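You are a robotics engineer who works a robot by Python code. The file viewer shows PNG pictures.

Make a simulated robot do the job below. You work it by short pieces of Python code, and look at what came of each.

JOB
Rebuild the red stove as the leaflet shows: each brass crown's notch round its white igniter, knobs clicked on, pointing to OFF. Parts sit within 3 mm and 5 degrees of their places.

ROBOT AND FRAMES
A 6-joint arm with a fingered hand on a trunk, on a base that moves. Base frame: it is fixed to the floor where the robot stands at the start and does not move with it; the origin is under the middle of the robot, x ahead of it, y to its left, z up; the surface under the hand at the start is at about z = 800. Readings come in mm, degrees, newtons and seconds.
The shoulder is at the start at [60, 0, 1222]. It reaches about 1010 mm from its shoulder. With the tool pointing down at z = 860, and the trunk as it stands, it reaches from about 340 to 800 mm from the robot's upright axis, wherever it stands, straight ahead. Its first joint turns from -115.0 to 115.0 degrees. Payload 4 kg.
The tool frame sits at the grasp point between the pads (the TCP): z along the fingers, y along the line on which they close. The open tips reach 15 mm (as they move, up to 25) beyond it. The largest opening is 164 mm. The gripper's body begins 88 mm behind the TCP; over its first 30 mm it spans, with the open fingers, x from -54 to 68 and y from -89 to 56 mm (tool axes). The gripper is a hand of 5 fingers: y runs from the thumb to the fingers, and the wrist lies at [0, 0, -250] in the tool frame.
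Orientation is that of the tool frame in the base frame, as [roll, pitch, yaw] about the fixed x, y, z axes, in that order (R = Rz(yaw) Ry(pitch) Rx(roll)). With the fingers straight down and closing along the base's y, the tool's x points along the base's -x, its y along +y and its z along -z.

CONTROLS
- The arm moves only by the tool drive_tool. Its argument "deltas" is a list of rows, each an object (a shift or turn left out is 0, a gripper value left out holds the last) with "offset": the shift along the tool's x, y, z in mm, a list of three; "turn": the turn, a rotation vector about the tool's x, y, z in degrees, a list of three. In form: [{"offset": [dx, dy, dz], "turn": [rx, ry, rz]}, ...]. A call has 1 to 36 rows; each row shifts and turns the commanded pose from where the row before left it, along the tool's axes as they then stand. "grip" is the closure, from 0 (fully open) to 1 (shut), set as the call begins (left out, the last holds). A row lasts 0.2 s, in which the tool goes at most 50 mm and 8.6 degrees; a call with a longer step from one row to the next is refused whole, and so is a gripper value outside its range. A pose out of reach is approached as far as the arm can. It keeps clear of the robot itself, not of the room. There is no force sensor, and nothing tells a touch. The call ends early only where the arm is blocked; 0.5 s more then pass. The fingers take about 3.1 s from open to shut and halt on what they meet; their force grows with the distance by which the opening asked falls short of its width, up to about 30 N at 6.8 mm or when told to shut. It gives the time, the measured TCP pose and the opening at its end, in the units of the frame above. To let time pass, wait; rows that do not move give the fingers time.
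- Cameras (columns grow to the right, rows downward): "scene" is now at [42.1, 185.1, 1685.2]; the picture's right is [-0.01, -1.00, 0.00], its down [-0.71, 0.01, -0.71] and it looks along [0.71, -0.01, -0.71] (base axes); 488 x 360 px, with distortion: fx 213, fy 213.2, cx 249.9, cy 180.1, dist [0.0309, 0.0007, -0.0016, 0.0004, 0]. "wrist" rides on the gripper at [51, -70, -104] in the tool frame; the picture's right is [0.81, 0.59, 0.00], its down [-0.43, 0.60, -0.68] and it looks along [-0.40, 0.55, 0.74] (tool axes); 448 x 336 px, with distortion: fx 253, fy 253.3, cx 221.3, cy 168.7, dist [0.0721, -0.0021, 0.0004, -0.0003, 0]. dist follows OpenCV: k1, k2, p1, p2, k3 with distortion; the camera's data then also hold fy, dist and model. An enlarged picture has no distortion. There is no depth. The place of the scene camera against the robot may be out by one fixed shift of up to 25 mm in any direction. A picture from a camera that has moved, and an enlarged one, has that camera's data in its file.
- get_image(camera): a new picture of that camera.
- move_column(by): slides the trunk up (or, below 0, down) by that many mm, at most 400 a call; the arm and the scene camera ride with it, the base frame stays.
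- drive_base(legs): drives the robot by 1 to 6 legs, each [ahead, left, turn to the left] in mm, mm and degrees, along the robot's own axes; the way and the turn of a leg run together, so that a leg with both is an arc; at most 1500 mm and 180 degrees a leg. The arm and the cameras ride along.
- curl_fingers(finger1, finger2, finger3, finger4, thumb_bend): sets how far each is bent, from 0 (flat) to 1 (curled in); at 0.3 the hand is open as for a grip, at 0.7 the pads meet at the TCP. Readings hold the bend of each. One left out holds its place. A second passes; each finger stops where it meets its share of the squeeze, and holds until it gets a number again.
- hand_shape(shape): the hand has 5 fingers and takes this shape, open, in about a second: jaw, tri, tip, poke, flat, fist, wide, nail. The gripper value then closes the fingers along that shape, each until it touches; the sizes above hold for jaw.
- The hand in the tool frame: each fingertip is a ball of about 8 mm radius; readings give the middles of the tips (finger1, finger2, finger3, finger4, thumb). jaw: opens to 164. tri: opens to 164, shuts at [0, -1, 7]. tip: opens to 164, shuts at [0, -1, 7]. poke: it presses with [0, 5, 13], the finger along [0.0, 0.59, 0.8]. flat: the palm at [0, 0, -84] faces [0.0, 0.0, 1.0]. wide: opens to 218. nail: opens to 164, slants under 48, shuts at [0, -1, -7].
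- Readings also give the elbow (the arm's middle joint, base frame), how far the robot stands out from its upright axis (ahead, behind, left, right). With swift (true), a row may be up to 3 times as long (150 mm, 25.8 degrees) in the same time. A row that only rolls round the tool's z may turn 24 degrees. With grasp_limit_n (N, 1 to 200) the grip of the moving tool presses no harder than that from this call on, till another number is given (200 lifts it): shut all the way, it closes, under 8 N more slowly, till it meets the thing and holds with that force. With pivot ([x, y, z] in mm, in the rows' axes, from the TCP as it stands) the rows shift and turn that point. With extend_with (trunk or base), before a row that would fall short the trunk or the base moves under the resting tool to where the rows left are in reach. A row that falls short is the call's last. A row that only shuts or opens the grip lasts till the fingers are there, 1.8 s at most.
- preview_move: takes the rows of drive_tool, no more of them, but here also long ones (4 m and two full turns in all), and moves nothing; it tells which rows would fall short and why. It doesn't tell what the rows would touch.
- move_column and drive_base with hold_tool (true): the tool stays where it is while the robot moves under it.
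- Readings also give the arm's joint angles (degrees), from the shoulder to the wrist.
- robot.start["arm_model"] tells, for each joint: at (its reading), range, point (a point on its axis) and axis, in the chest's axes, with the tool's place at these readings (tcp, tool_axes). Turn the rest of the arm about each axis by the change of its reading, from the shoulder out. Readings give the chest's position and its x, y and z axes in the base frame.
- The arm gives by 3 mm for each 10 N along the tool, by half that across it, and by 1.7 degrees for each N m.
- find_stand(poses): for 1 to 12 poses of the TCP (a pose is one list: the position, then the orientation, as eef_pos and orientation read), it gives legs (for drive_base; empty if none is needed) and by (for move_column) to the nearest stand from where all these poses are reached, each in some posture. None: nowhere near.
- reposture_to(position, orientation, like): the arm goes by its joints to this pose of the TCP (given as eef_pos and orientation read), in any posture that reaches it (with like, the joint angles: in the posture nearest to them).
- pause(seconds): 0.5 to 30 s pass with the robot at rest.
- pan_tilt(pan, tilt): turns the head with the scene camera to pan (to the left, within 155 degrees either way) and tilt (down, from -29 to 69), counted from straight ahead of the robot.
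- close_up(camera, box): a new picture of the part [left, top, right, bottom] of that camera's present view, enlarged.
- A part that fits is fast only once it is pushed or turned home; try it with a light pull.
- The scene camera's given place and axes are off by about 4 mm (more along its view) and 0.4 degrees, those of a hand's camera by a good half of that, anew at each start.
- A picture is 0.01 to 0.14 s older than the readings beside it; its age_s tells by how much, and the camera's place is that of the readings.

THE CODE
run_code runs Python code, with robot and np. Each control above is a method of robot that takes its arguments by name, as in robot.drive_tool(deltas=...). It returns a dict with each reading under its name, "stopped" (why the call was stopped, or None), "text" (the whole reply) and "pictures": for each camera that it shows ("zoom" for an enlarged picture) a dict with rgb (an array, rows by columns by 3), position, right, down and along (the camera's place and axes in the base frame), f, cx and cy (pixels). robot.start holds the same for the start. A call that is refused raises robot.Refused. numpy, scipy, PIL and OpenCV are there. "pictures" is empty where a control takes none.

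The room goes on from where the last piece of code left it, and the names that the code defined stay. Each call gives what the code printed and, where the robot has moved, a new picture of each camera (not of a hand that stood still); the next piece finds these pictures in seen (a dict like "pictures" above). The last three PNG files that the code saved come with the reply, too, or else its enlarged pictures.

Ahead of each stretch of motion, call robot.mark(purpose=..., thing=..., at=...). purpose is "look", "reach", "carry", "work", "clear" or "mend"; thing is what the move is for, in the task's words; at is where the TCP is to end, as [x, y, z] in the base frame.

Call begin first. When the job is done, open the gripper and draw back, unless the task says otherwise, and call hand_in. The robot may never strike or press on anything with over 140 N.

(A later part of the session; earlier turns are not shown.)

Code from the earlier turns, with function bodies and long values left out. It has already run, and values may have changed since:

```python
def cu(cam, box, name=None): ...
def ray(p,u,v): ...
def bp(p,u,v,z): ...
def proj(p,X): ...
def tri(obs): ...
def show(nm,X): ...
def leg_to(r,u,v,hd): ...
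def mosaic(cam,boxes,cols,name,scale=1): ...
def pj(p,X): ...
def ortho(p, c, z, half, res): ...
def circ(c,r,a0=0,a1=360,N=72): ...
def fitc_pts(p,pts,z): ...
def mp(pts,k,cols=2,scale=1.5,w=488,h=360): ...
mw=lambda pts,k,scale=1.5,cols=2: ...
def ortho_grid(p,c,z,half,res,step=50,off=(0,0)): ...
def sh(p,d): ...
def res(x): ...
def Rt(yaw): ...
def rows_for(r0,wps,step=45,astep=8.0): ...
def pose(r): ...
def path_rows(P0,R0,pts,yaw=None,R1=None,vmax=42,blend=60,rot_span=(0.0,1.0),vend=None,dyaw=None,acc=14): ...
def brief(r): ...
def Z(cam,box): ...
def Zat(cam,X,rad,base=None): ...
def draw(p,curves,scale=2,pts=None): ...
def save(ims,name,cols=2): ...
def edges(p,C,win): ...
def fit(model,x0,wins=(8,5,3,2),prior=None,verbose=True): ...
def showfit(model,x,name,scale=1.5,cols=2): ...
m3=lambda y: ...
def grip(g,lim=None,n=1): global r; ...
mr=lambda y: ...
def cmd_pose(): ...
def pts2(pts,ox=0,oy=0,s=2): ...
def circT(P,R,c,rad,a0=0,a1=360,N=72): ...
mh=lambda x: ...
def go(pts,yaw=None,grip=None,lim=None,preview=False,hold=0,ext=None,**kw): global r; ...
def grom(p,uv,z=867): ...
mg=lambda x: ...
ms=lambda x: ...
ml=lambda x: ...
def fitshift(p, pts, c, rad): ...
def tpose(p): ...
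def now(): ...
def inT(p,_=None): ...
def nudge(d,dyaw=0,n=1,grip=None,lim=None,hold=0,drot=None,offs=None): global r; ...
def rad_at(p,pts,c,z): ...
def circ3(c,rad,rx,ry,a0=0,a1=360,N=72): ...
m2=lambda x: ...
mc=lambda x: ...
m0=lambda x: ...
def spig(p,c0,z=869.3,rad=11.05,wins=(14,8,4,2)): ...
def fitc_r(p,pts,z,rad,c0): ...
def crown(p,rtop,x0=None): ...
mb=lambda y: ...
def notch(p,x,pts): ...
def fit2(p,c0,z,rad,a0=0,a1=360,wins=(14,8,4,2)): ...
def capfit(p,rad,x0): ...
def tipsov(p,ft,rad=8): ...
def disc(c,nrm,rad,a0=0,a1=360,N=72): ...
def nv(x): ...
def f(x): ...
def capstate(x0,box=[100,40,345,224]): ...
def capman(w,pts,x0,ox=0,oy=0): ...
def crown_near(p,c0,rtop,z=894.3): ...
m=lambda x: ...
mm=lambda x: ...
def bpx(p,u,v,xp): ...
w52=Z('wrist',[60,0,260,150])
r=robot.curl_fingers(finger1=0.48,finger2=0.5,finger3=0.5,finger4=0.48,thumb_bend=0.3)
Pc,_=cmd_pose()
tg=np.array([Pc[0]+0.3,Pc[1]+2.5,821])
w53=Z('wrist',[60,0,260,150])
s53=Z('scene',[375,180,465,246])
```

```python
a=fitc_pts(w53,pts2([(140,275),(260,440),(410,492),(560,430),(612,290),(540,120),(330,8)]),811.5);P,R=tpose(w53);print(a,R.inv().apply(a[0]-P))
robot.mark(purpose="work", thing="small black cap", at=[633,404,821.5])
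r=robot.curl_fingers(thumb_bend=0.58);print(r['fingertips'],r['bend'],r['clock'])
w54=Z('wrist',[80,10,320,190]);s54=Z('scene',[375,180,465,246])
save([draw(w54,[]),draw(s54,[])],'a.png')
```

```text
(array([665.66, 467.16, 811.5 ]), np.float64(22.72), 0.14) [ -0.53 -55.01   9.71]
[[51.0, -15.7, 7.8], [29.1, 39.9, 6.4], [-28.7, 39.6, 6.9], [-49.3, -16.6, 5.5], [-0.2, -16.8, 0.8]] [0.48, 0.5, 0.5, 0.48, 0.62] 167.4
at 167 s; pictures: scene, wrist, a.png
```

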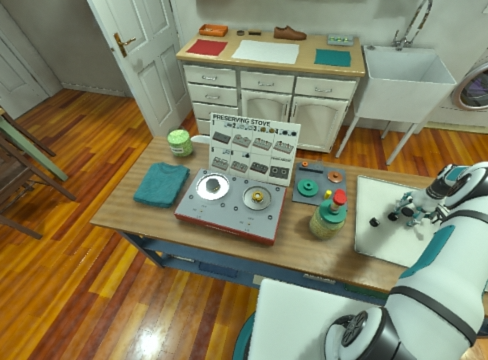

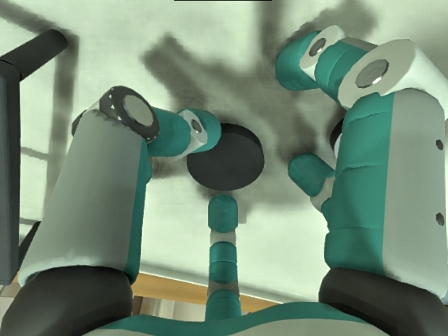

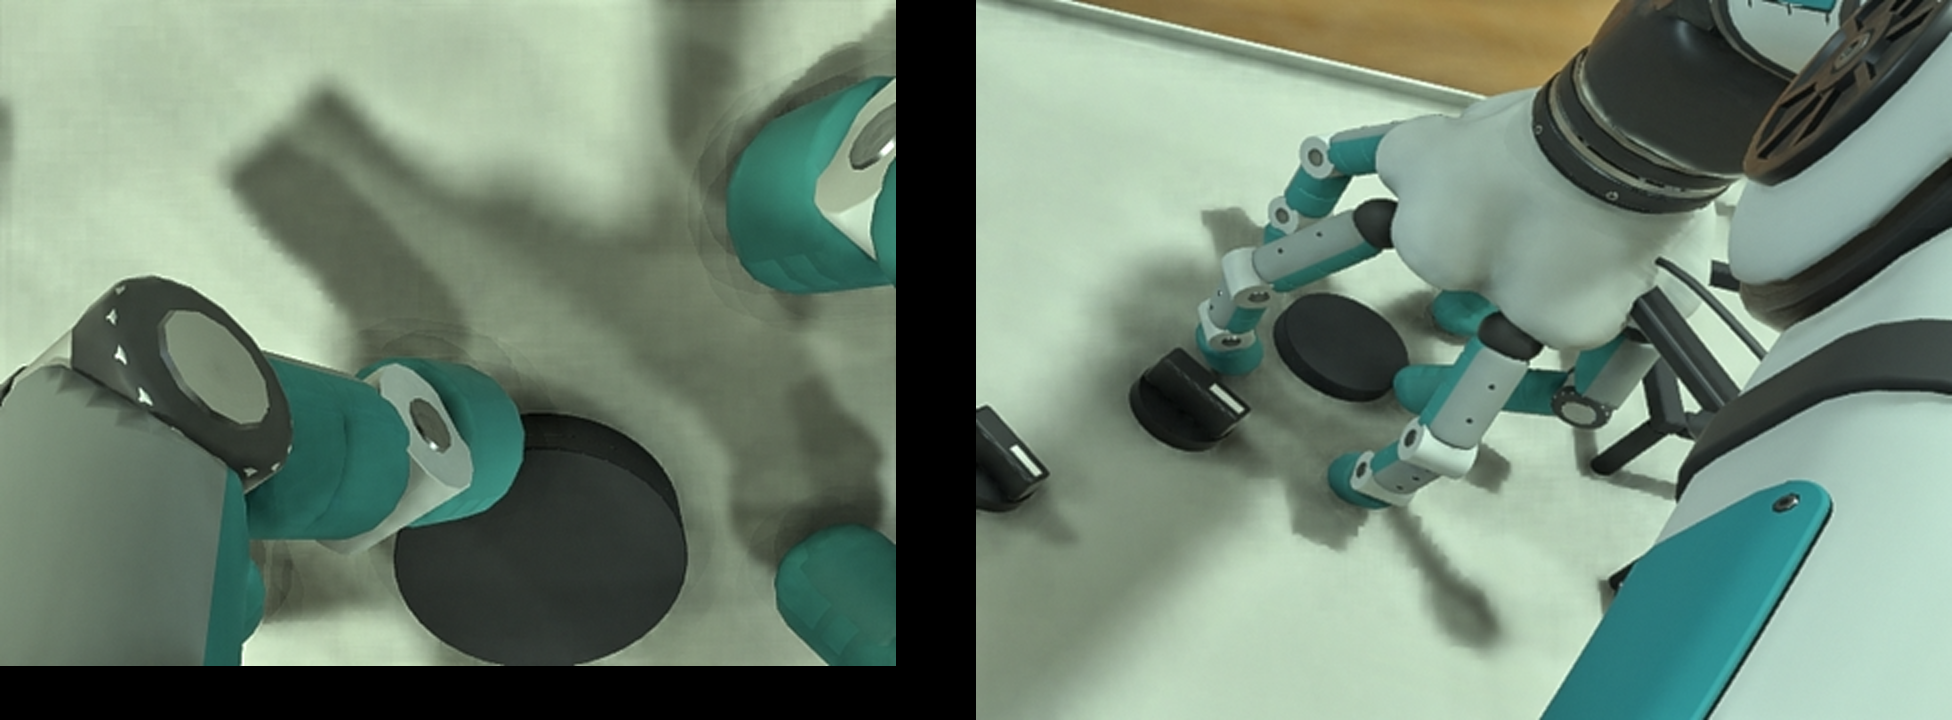

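```python
a=fitc_pts(w54,pts2([(395,560),(450,640),(545,665),(650,628),(687,555),(650,485),(560,450)]),811.5);P,R=tpose(w54);print(a,P)
Pc,_=cmd_pose();cS=a[0][:2]+(np.array(r['eef_pos'])[:2]+Pc[:2]-2*P[:2])/3;print(cS)
robot.mark(purpose="reach", thing="small black cap", at=[*cS,826])
go([Pc+[0,0,16],[*cS,838]],yaw=-25,grip=0.683,lim=30,vmax=8,acc=6,blend=8,hold=5)
print(r['fingertips'],r['bend'])
w55=Z('wrist',[120,40,325,194]);s55=Z('scene',[375,175,455,234])
save([tipsov(w55,r['fingertips']),draw(s55,[])],'a.png')
```

```text
(array([632.96, 407.53, 811.5 ]), np.float64(22.67), 0.2) [643.22 416.64 821.29]
[632.7  408.87]
t 169.5 pos [633.0, 408.2, 837.2] ori [179.9, 0.0, -24.9] w 50.7 stopped None j [31.5, 70.4, 0.0, 56.9, 0.1, 52.6, -88.7] chest [1323.8, 140.6, 1221.1] {}
err [ 0.3  -0.67 -0.8 ] rows 10
[[113.5, -36.7, -11.0], [20.1, 27.5, -5.3], [-19.7, 27.3, -5.2], [-105.9, -34.0, -5.4], [0.5, -33.5, -5.3]] [0.0, 0.61, 0.61, 0.11, 0.52]
at 170 s; pictures: scene, wrist, a.png
```

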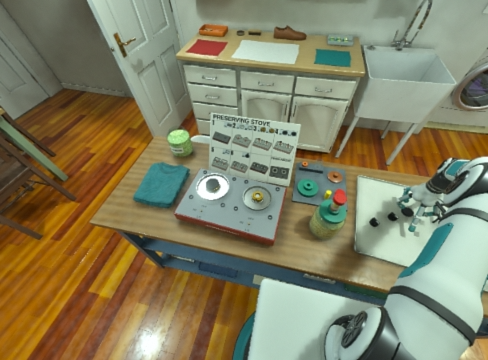

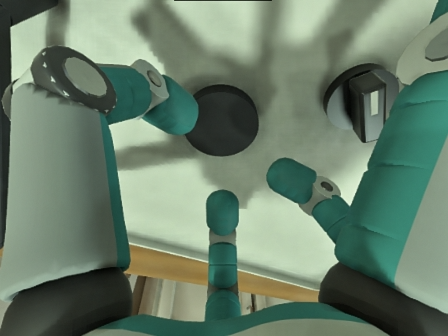

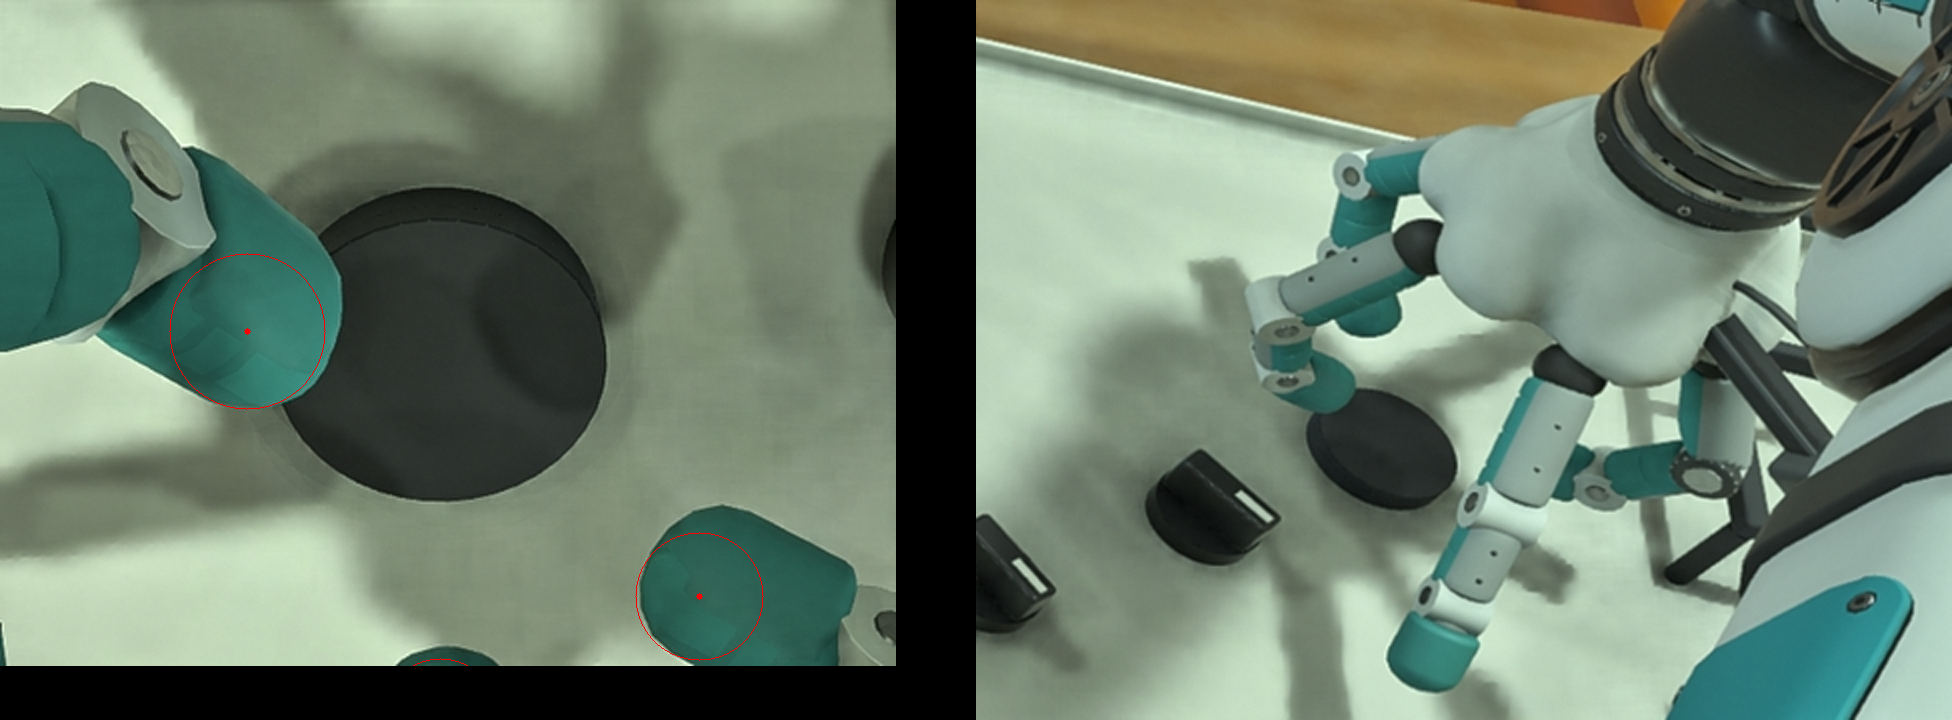

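```python
P,R=tpose(w55);c=fit2(w55,P[:2],811.5,22.78,wins=(14,8,4,2));print(R.inv().apply(np.r_[c,811.5]-P),P,cmd_pose()[0])
d=c-P[:2]
robot.mark(purpose="reach", thing="small black cap", at=[*cS,807])
nudge(None,offs=[[d[0]*.5,d[1]*.5,-6],[d[0]*.3,d[1]*.3,-9],[0,0,-7],[0,0,-4],[0,0,-3],[0,0,-1.5]])
print(r['fingertips'],r['bend'])
w56=Z('wrist',[120,80,325,234]);s56=Z('scene',[385,185,445,229])
P,R=tpose(w56);c=fit2(w56,P[:2],811.5,22.78,wins=(14,8,4,2));print(R.inv().apply(np.r_[c,811.5]-P))
save([tipsov(w56,r['fingertips']),draw(s56,[])],'a.png')
```

```text
fit [631.98, 407.94] n 60 inl 56 med 0.19
[ 0.72 -0.96 26.68] [631.   407.43 838.18] [632.49 408.74 837.82]
t 171.1 pos [633.9, 408.8, 807.4] ori [179.9, 0.0, -24.9] w 50.7 stopped None j [31.6, 74.2, 0.0, 54.4, 0.1, 51.3, -88.8] chest [1323.8, 140.6, 1221.1] {}
settled [631.74 408.37 807.16] [179.91   0.07 -24.84] moved [  0.74   0.94 -31.02] asked [  0.79   0.41 -30.5 ]
[[113.5, -36.7, -11.0], [20.1, 27.5, -5.3], [-19.7, 27.3, -5.2], [-105.9, -34.0, -5.4], [0.5, -33.5, -5.3]] [0.0, 0.61, 0.61, 0.11, 0.52]
fit [632.94, 408.37] n 71 inl 54 med 0.21
[ 1.08 -0.5  -4.34]
at 171 s; pictures: scene, wrist, a.png
```

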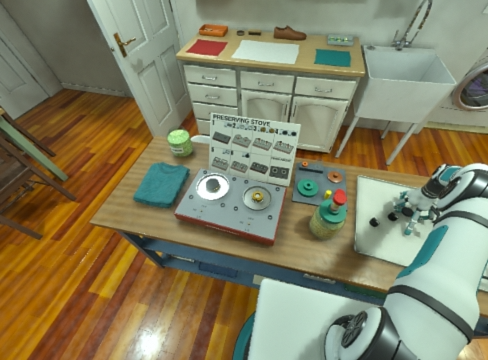

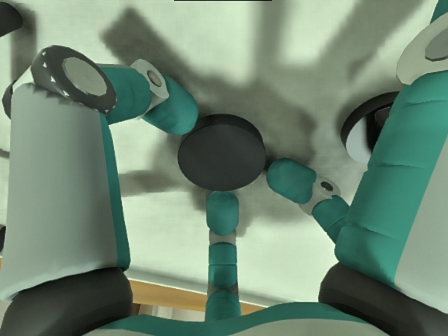

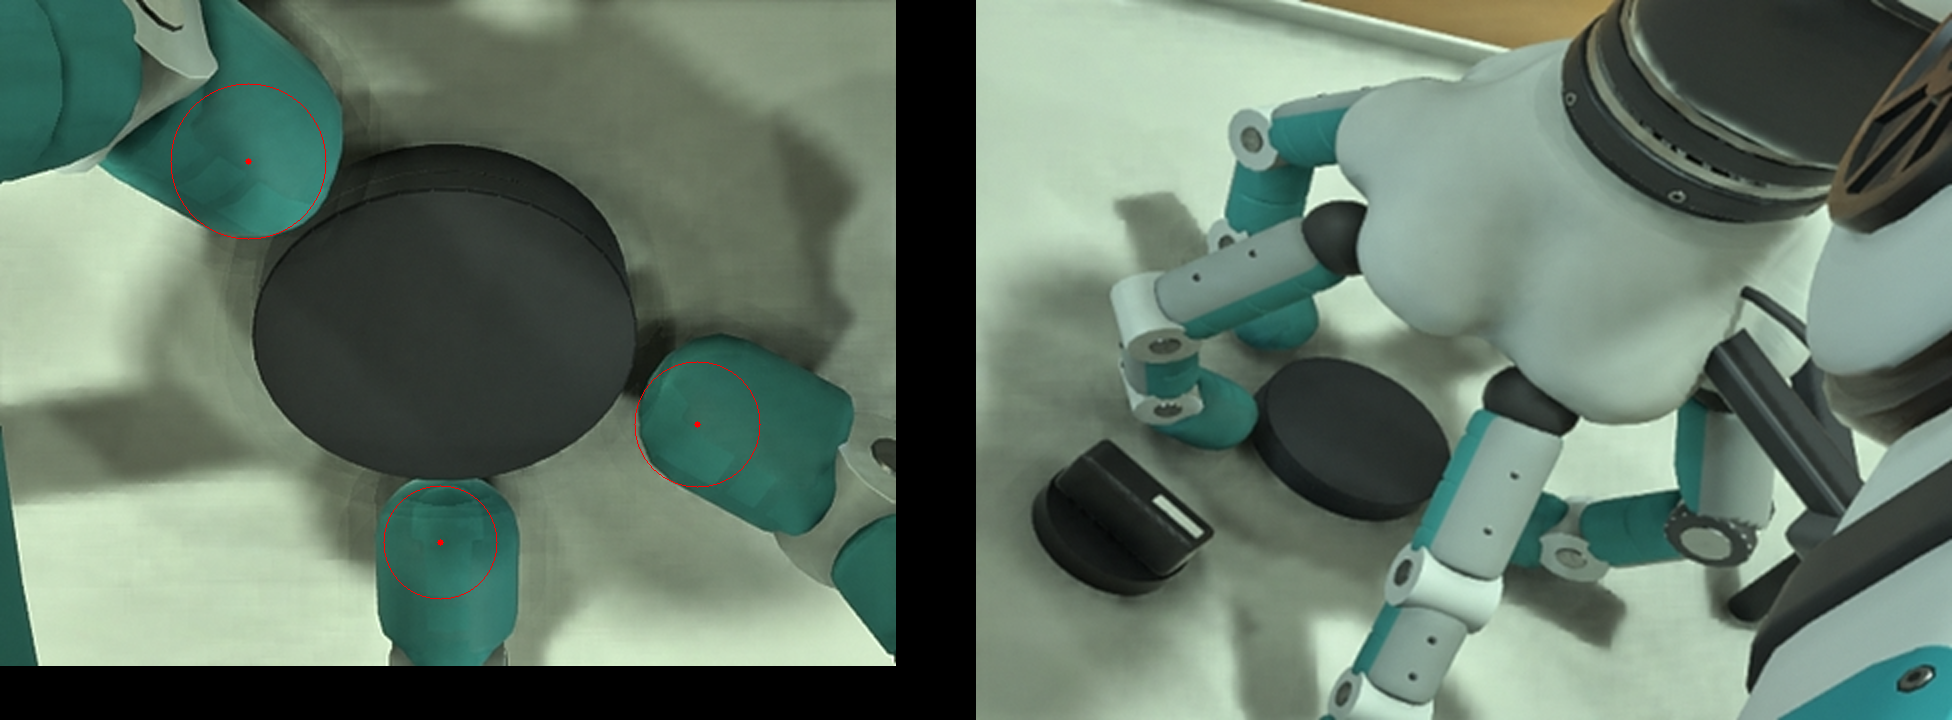

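```python
nudge(None,offs=[[0.3,0,-1.5],[0,0,-1.5]])
print(r['fingertips'],r['bend'])
nudge(None,offs=[[0,0,-0.8],[0,0,-0.7]],grip=1.0,lim=5,hold=5)
print(r['fingertips'],r['bend'])
w57=Z('wrist',[150,100,295,209]);s57=Z('scene',[385,185,445,229])
x57,q57=capfit(w57,22.78,[0,0,-6])
save([draw(q57,[circ(x57,22.78)]),draw(s57,[])],'a.png')
```

```text
t 172.0 pos [632.3, 408.3, 806.5] ori [179.8, 0.1, -24.9] w 51.3 stopped None j [31.7, 74.1, 0.0, 54.6, 0.2, 51.0, -89.0] chest [1324.1, 140.5, 1221.1] {}
settled [631.3  408.25 806.28] [179.7    0.24 -24.84] moved [-0.44 -0.11 -0.89] asked [ 0.3  0.  -3. ]
[[113.5, -36.7, -11.0], [20.0, 26.7, -6.0], [-19.8, 27.2, -5.8], [-105.9, -34.0, -5.4], [-0.5, -32.7, -5.9]] [0.0, 0.61, 0.61, 0.11, 0.51]
t 173.5 pos [633.7, 410.8, 805.3] ori [-179.8, 0.2, -24.8] w 45.6 stopped None j [31.6, 74.3, 0.0, 54.5, -0.2, 50.9, -88.6] chest [1324.2, 140.6, 1221.1] {}
settled [632.06 410.33 805.68] [-179.88    0.26  -24.89] moved [ 0.75  2.07 -0.6 ] asked [ 0.   0.  -1.5]
[[106.8, -34.7, -6.2], [17.4, 23.8, -8.4], [-17.1, 22.6, -7.5], [-105.9, -34.0, -5.4], [-0.2, -30.2, -8.0]] [0.11, 0.65, 0.65, 0.11, 0.53]
fit [0.03, 0.98, -7.05] n 64 inl 51 med 0.33
at 174 s; pictures: scene, wrist, a.png
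```

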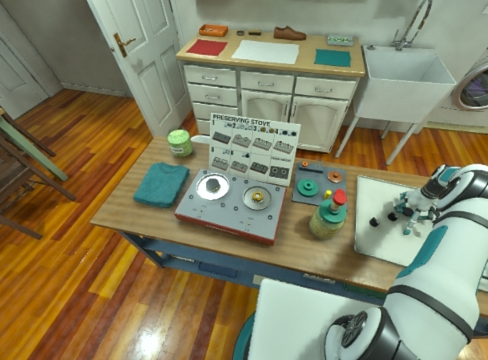

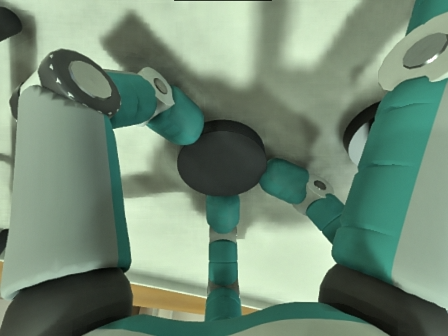

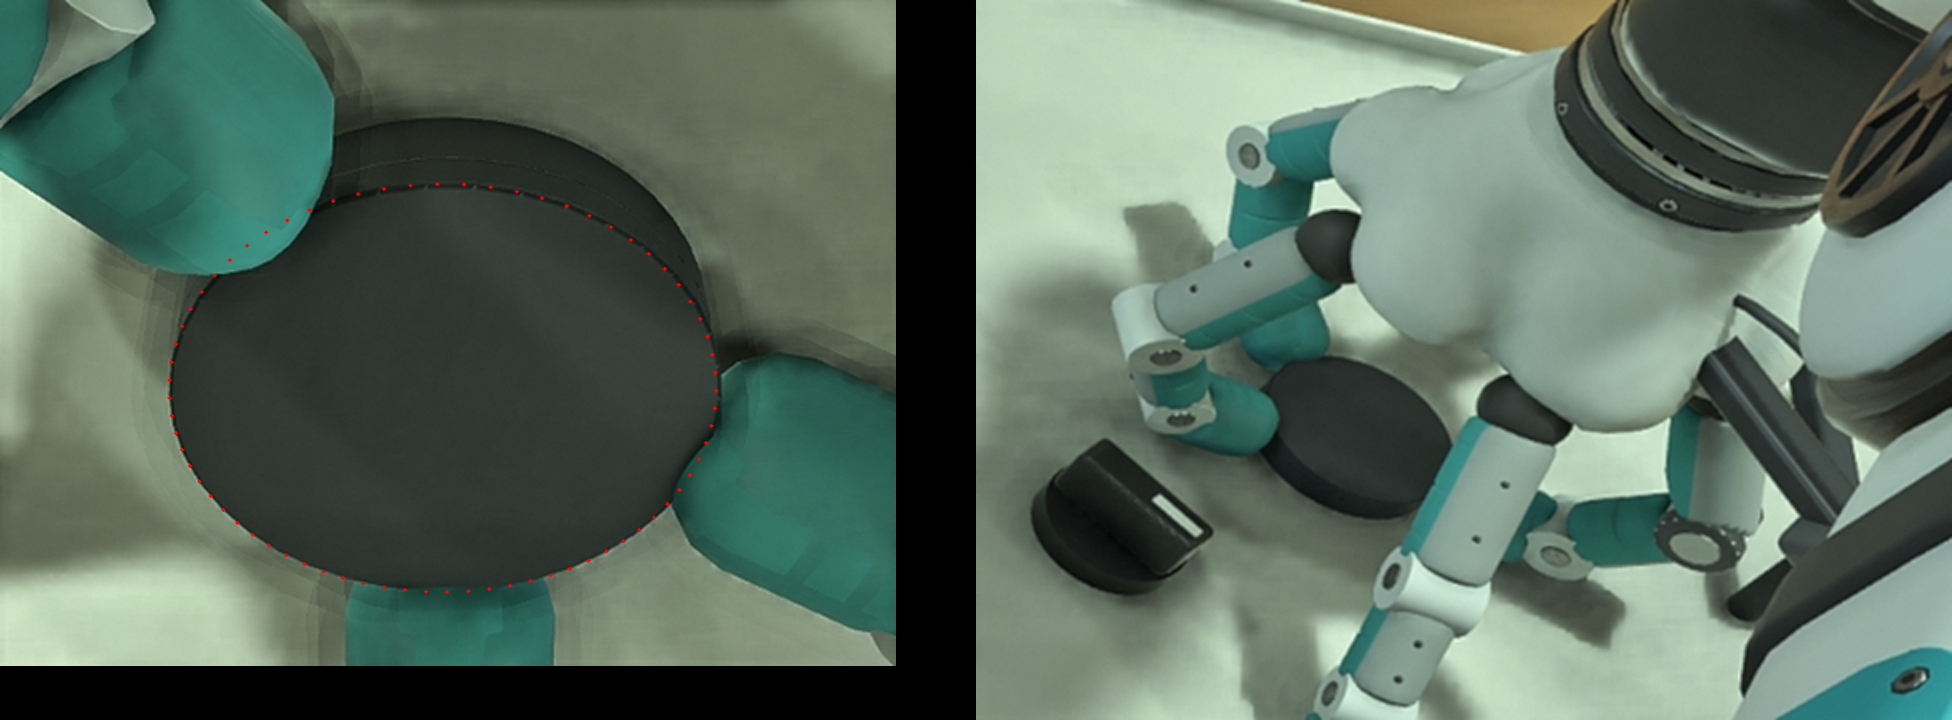

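```python
robot.mark(purpose="carry", thing="small black cap", at=[640,300,880])
nudge(None,offs=[[0,0,5],[0,-1,8],[-1,-4,8],[-2,-8,8]])
w58=Z('wrist',[150,100,295,209]);x58,q58=capfit(w58,22.78,x57);print(r['fingertips'],r['bend'])
assert abs(x58[2]-x57[2])<2
go([[632,360,850],[645,280,880]],yaw=-33,vmax=30)
w59=Z('wrist',[150,100,295,209]);x59,q59=capfit(w59,22.78,x58);print(r['fingertips'],r['bend'])
save([draw(q58,[circ(x58,22.78)]),draw(q59,[circ(x59,22.78)])],'a.png')
```

```text
t 174.8 pos [629.4, 396.8, 832.4] ori [-180.0, 0.1, -25.0] w 44.8 stopped None j [30.6, 70.6, 0.0, 57.5, 0.1, 51.7, -87.8] chest [1323.8, 140.5, 1221.0] {}
settled [628.67 395.51 833.04] [179.87   0.1  -24.83] moved [ -3.39 -14.82  27.36] asked [ -3. -13.  29.]
fit [0.34, 0.37, -7.34] n 65 inl 54 med 0.25
[[97.6, -31.9, 0.9], [16.4, 21.2, -8.1], [-17.1, 21.9, -7.8], [-103.2, -33.5, -1.9], [-0.2, -30.2, -8.0]] [0.19, 0.65, 0.65, 0.14, 0.53]
t 176.8 pos [643.2, 279.8, 880.9] ori [179.9, -0.1, -32.8] w 44.5 stopped None j [21.4, 57.2, 0.0, 75.9, 0.2, 46.8, -70.9] chest [1323.6, 139.3, 1221.4] {}
err [-1.8 -0.2  0.9] rows 6
fit [0.35, 0.15, -7.39] n 67 inl 54 med 0.25
[[97.6, -31.9, 0.9], [16.4, 21.2, -8.1], [-17.1, 21.9, -7.8], [-103.2, -33.5, -1.9], [-0.2, -30.2, -8.0]] [0.19, 0.65, 0.65, 0.14, 0.53]
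at 177 s; pictures: scene, wrist, a.png
```

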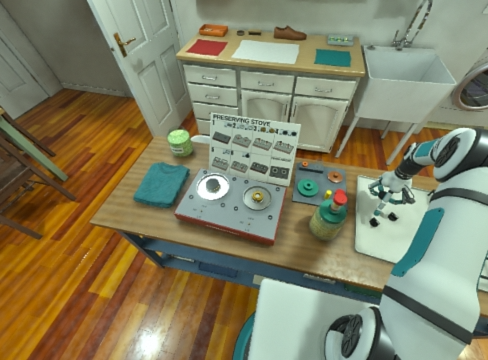

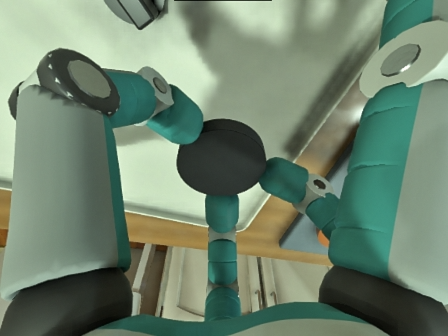

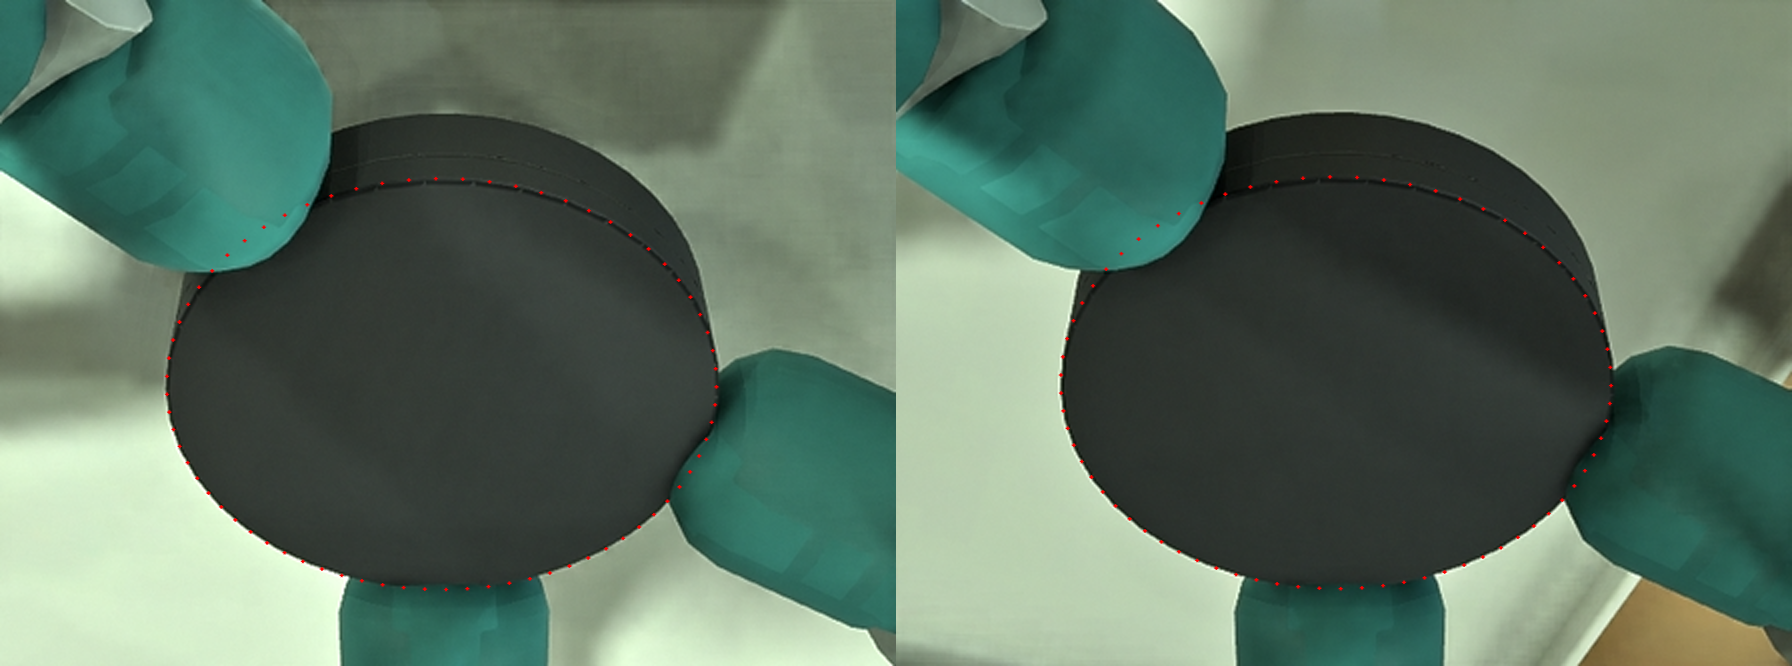

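```python
robot.mark(purpose="carry", thing="small black cap", at=[830,-228.5,906])
go([[680,170,1068],[770,-110,1068],[830,-228.5,965],[830,-228.5,906]],yaw=-49,blend=70,vmax=38,acc=11)
w60=Z('wrist',[150,100,295,209]);x60,q60=capfit(w60,22.78,x59);print(r['fingertips'],r['bend'])
d60=Z('wrist',[165,62,290,156]);s60=Z('scene',[225,170,290,218])
save([draw(q60,[circ(x60,22.78)]),draw(d60,[]),draw(s60,[])],'a.png')
```

```text
t 182.0 pos [829.9, -231.1, 905.3] ori [-179.9, 0.2, -48.8] w 44.5 stopped None j [-31.6, 45.0, 0.0, 95.2, -0.1, 39.7, -1.6] chest [1324.3, 136.9, 1222.4] {}
err [-0.1 -2.6 -0.7] rows 22
fit [-0.11, 0.72, -6.96] n 64 inl 46 med 0.44
[[97.6, -31.9, 0.9], [16.4, 21.2, -8.1], [-17.1, 21.9, -7.8], [-103.2, -33.5, -1.9], [-0.2, -30.2, -8.0]] [0.19, 0.65, 0.65, 0.14, 0.53]
at 182 s; pictures: scene, wrist, a.png
```

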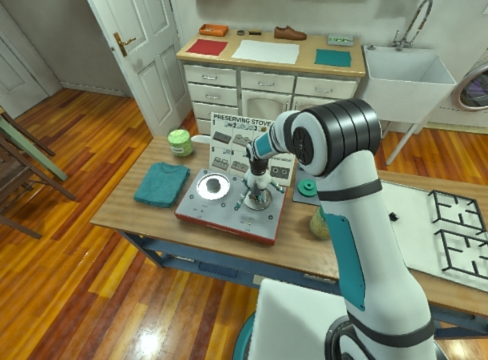

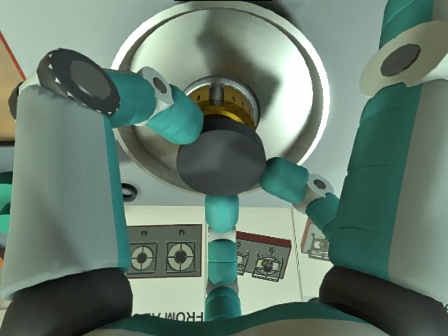

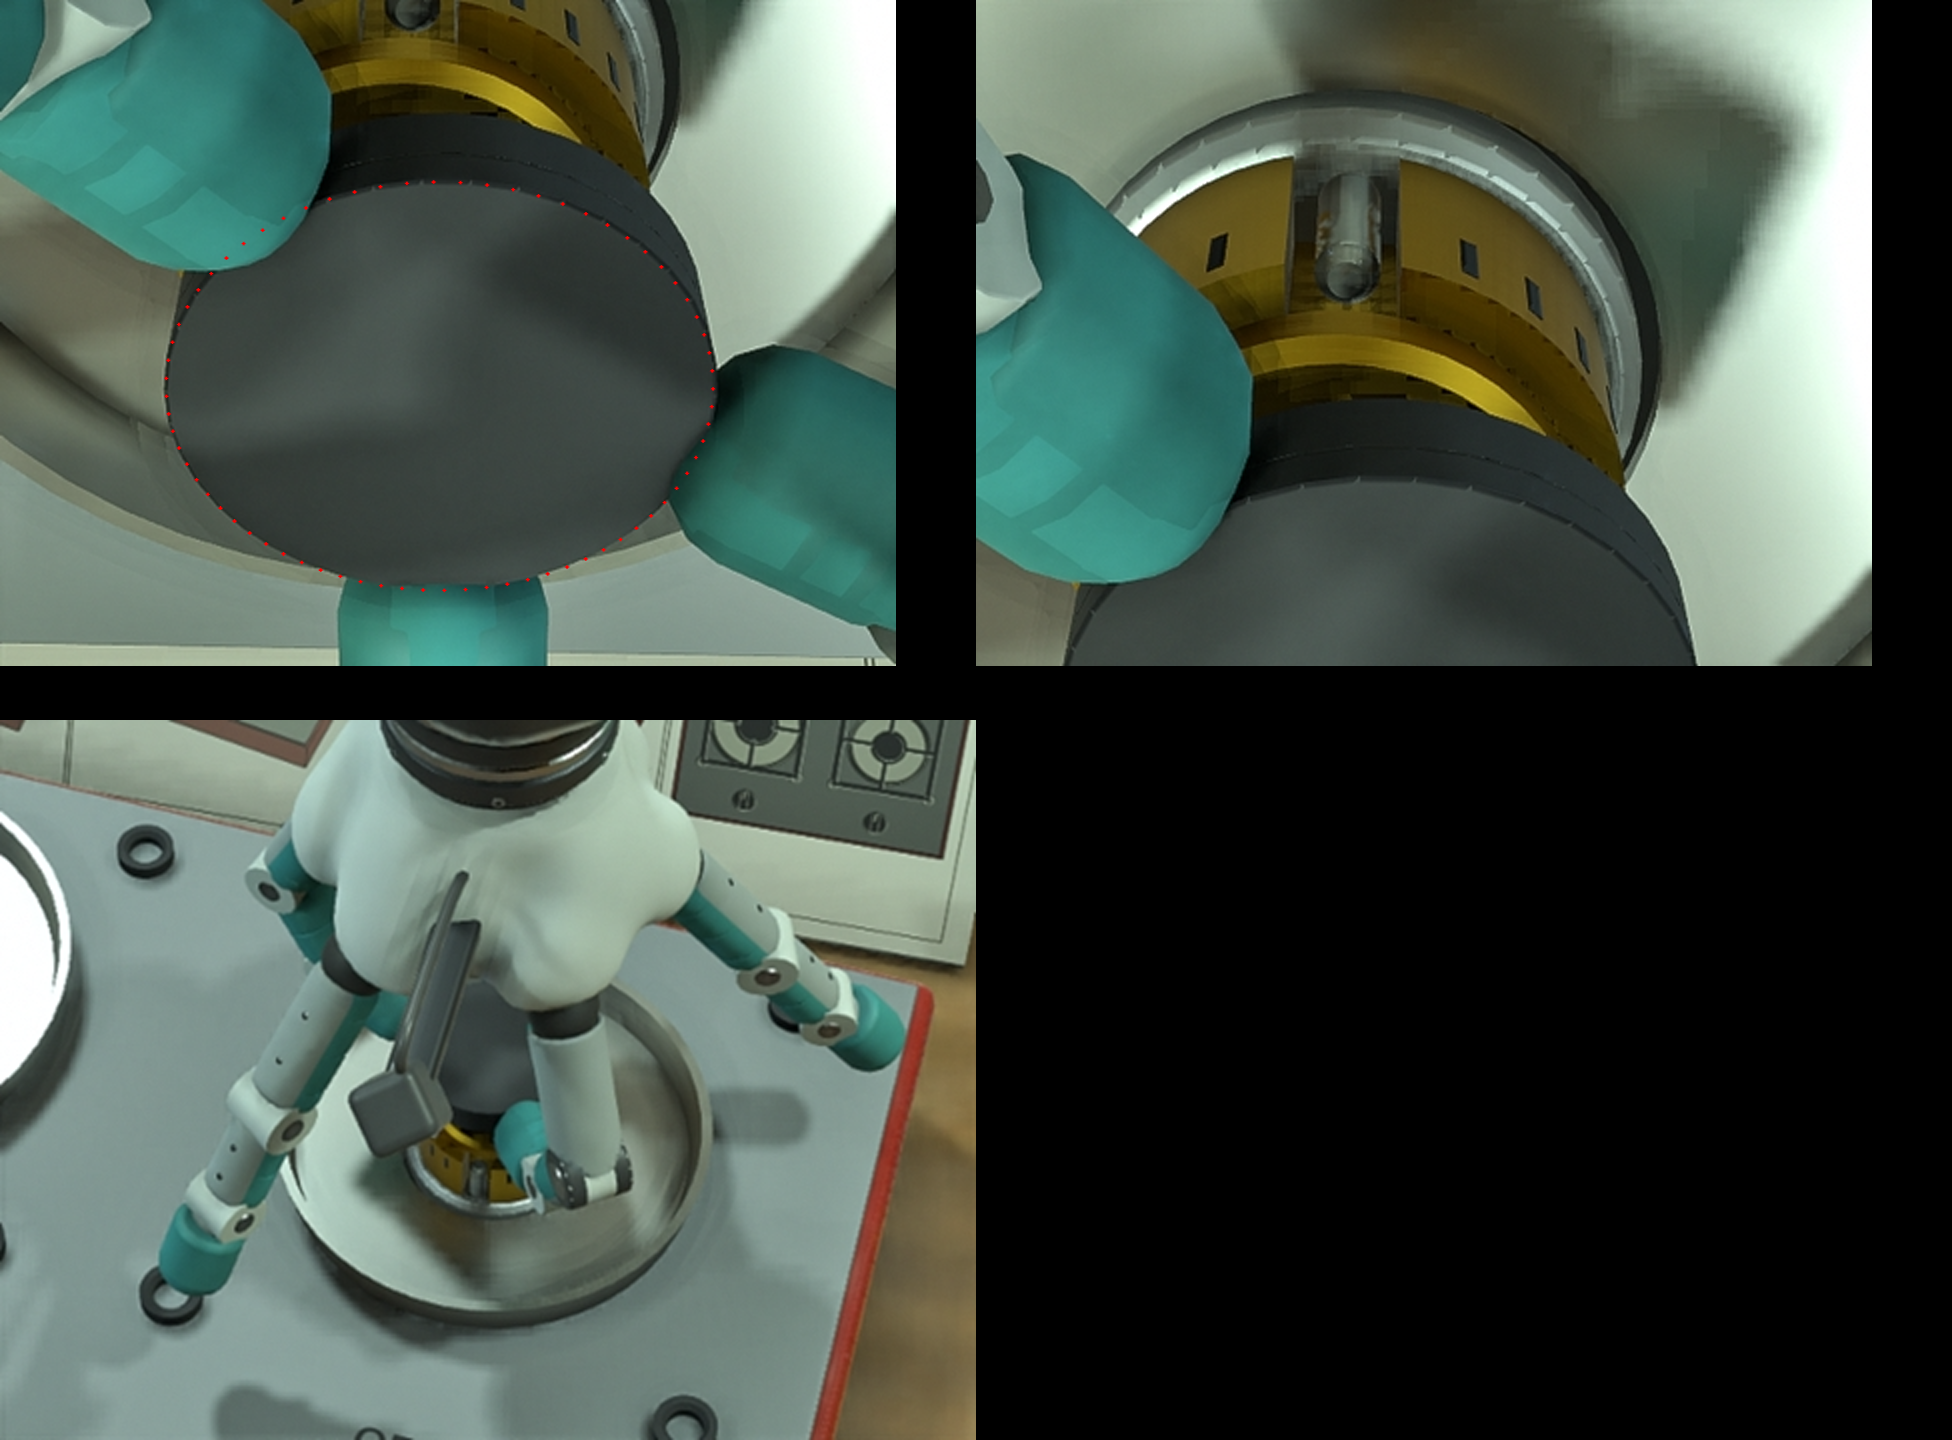

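```python
def crownS_fit(p,c0):
    m=lambda x:[(p,circ(x[:3],17.49,-50,25,30)),(p,circ([x[0],x[1],x[2]-1.5],19.0,-60,25,30)),(p,circ([x[0],x[1],x[2]-23],22.9,-70,-10,25)),(p,circ([x[0],x[1],x[2]-23],22.9,18,45,12))]
    return fit(m,c0,wins=(6,4,3,2),prior=lambda x:(x[2]-893.7)*3),m
c=fitc_r(d60,pts2([(1255,373),(1340,364),(1440,380),(1520,428)],976),893.7,17.49,[830,-228]);print(c)
xc,m=crownS_fit(d60,[*c[0],893.7])
P,R=tpose(d60);capc=P+R.apply(np.array([0.2,0.35,-7.3])+[0,0,9.5]);print('cap bottom',capc,'offset',xc[:2]-capc[:2],cmd_pose()[0],P)
showfit(m,xc,'a.png',2)
```

```text
(array([ 829.45, -229.79]), array([ 0.24, -0.25, -0.09,  0.16]))
fit [832.36, -229.6, 899.14] n 82 inl 52 med 0.62
cap bottom [ 828.49 -232.47  905.13] offset [3.87 2.87] [ 829.84 -228.56  906.06] [ 828.62 -232.09  907.33]
at 182 s; pictures: scene, wrist, a.png
```

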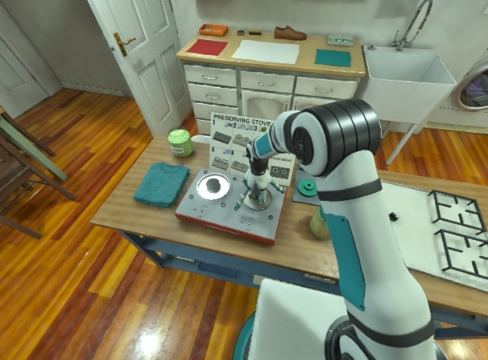

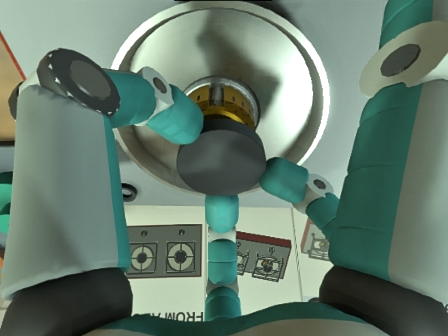

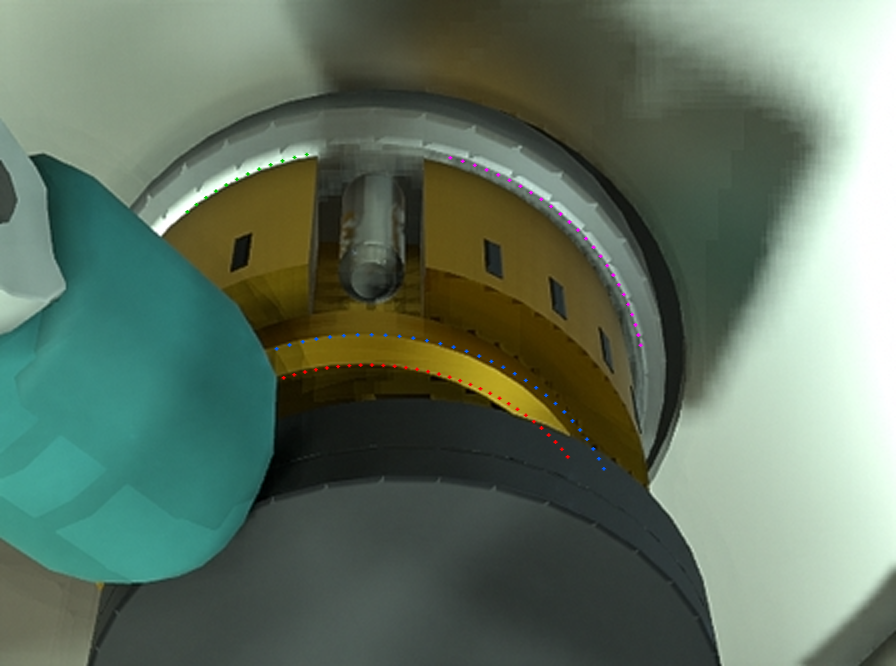

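```python
for zt in (893,894,895):
    print(zt,'bottom',fitc_r(d60,pts2([(170,228),(240,178),(318,156),(424,158),(520,197),(590,265),(625,340)]),zt-23,22.9,[830,-228]),
      'shoulder',fitc_r(d60,pts2([(225,290),(308,265),(425,268),(520,305),(600,380),(643,465)]),zt-5,22.9,[830,-228]))
    print('   top',fitc_r(d60,pts2([(280,375),(364,364),(464,382),(545,428)]),zt,17.49,[830,-228]))
```

```text
893 bottom (array([ 829.21, -229.22]), array([ 0.11,  0.11, -0.09, -0.06, -0.06, -0.06,  0.21])) shoulder (array([ 828.84, -229.05]), array([-0.01,  0.06,  0.08, -0.03, -0.26,  0.22]))
   top (array([ 828.95, -229.96]), array([ 0.21, -0.15, -0.21,  0.21]))
894 bottom (array([ 829.62, -229.15]), array([ 0.04,  0.09, -0.07, -0.02, -0.03, -0.07,  0.14])) shoulder (array([ 829.34, -228.94]), array([-0.06,  0.06,  0.1 ,  0.01, -0.25,  0.17]))
   top (array([ 829.53, -229.9 ]), array([ 0.2 , -0.14, -0.19,  0.2 ]))
895 bottom (array([ 830.04, -229.09]), array([-0.02,  0.08, -0.05,  0.01, -0.01, -0.08,  0.08])) shoulder (array([ 829.84, -228.83]), array([-0.1 ,  0.05,  0.13,  0.04, -0.25,  0.12]))
   top (array([ 830.1 , -229.83]), array([ 0.18, -0.13, -0.18,  0.18]))
at 182 s; pictures: none, as the robot has not moved
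```

```python
nudge(None,offs=[[0.3,0.8,-3],[0.2,0.5,-3],[0,0,-2]])
d61=Z('wrist',[165,72,290,166]);P,R=tpose(d61);capc=P+R.apply([0.2,0.35,2.2]);print(capc)
save([draw(d61,[circ([capc[0],capc[1],871.3],22.9),circ([capc[0],capc[1],889.3],22.9),circ(capc,22.8)])],'a.png')
```

```text
t 183.0 pos [830.1, -227.6, 897.0] ori [-179.9, 0.2, -48.8] w 44.5 stopped None j [-31.4, 45.6, 0.0, 95.6, -0.2, 38.7, -1.8] chest [1324.3, 136.9, 1222.4] {}
settled [ 828.07 -226.21  897.9 ] [179.91   0.22 -48.63] moved [-0.56  5.88 -9.43] asked [ 0.5  1.3 -8. ]
[ 827.93 -226.58  895.7 ]
at 183 s; pictures: scene, wrist, a.png
```

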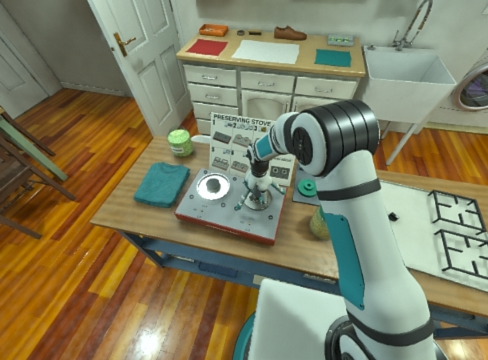

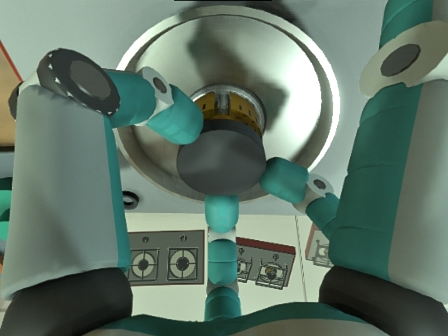

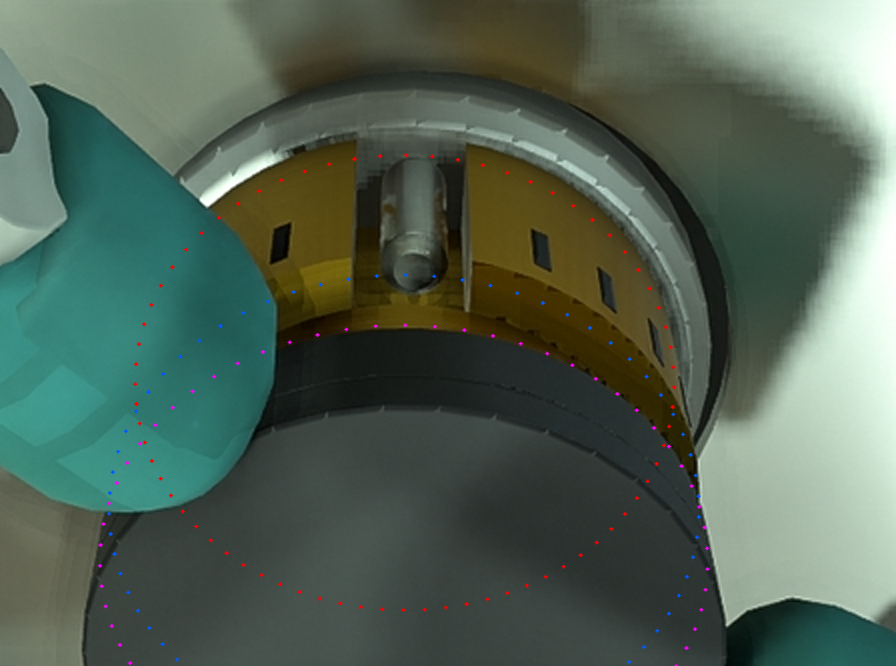

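```python
robot.mark(purpose="carry", thing="small black cap", at=[831,-228,891])
nudge(None,offs=[[0.7,-0.1,0],[0.7,-0.1,-0.5],[0,0,-2],[0,0,-2.2],[0,0,-2]])
d62=Z('wrist',[160,80,290,178]);P,R=tpose(d62);w62=Z('wrist',[150,100,295,209]);x62,q62=capfit(w62,22.78,x59);capc=P+R.apply(x62+[0,0,9.5]);print(capc,r['fingertips'])
save([draw(d62,[circ([capc[0],capc[1],capc[2]-18],22.9),circ(capc,22.8)])],'a.png')
```

```text
t 184.5 pos [832.8, -227.0, 891.3] ori [-179.9, 0.2, -48.8] w 44.4 stopped None j [-31.5, 46.3, 0.0, 95.9, -0.2, 37.8, -1.7] chest [1324.3, 136.9, 1222.4] {}
settled [ 831.92 -227.77  890.65] [179.91   0.17 -48.69] moved [ 3.85 -1.57 -7.25] asked [ 1.4 -0.2 -6.7]
fit [-0.06, 0.55, -7.12] n 65 inl 52 med 0.29
[ 831.46 -228.09  888.27] [[97.6, -31.9, 0.9], [16.4, 21.2, -8.1], [-17.1, 21.9, -7.8], [-103.2, -33.5, -1.9], [-0.2, -30.2, -8.0]]
at 184 s; pictures: scene, wrist, a.png
```

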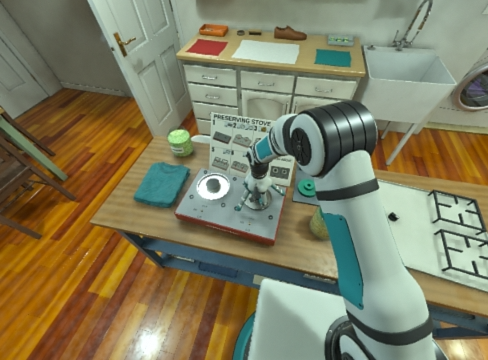

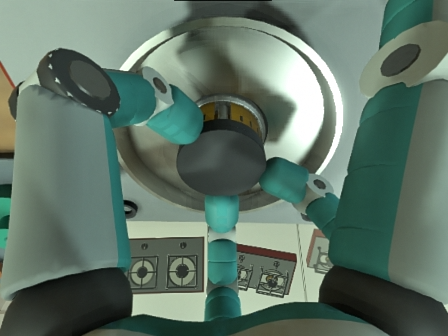

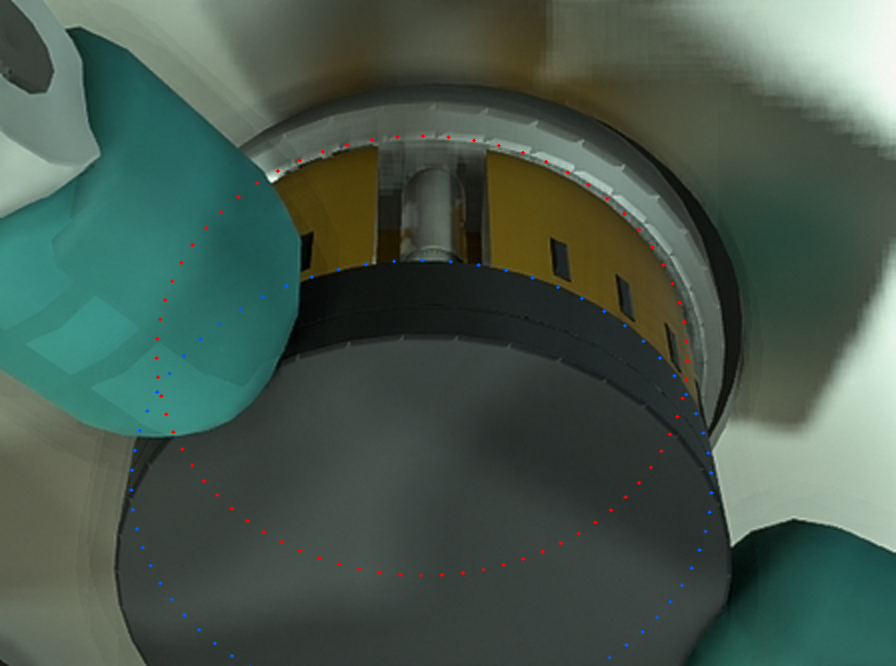

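```python
robot.mark(purpose="clear", thing="small black cap", at=[831,-228,945])
nudge(None,offs=[[0,0,0.5],[0,0,0.5],[0,0,3],[0,0,12],[0,0,20],[0,0,18]],grip=0.62,lim=25)
w63=Z('wrist',[160,35,285,129])
mm=lambda x:[(w63,disc(x[:3],nv(x[3:5]),22.7))]
x=fit(mm,[830.5,-228,898.3,0,0],wins=(14,8,5,3,2))
r=robot.hand_shape(shape="wide");print(r['fingertips'],r['bend'],r['width'])
S63=robot.get_image(camera='scene')['pictures']['scene'];u63=Z('scene',[400,205,488,270]);t63=Z('scene',[400,180,488,245])
save([draw(w63,[mm(x)[0][1],circ([x[0],x[1],x[2]-27.5],22.9)]),draw(u63,[])],'a.png')
```

```text
t 187.4 pos [829.9, -225.8, 947.0] ori [-179.9, 0.2, -48.8] w 61.7 stopped None j [-31.4, 40.0, 0.0, 96.9, -0.1, 43.1, -1.8] chest [1324.4, 137.0, 1222.3] {}
settled [ 829.87 -227.59  947.59] [179.92   0.22 -48.71] moved [-2.05  0.18 56.94] asked [ 0.  0. 54.]
fit [831.14, -228.34, 899.77, -0.0, -0.0] n 48 inl 45 med 0.22
[[109.4, -34.6, -6.7], [68.2, 93.9, -9.5], [-68.0, 94.2, -9.5], [-108.9, -36.2, -6.8], [-0.1, -110.6, -5.7]] [0.08, 0.05, 0.08, 0.07, 0.33] 178.4
at 188 s; pictures: scene, wrist, a.png
```

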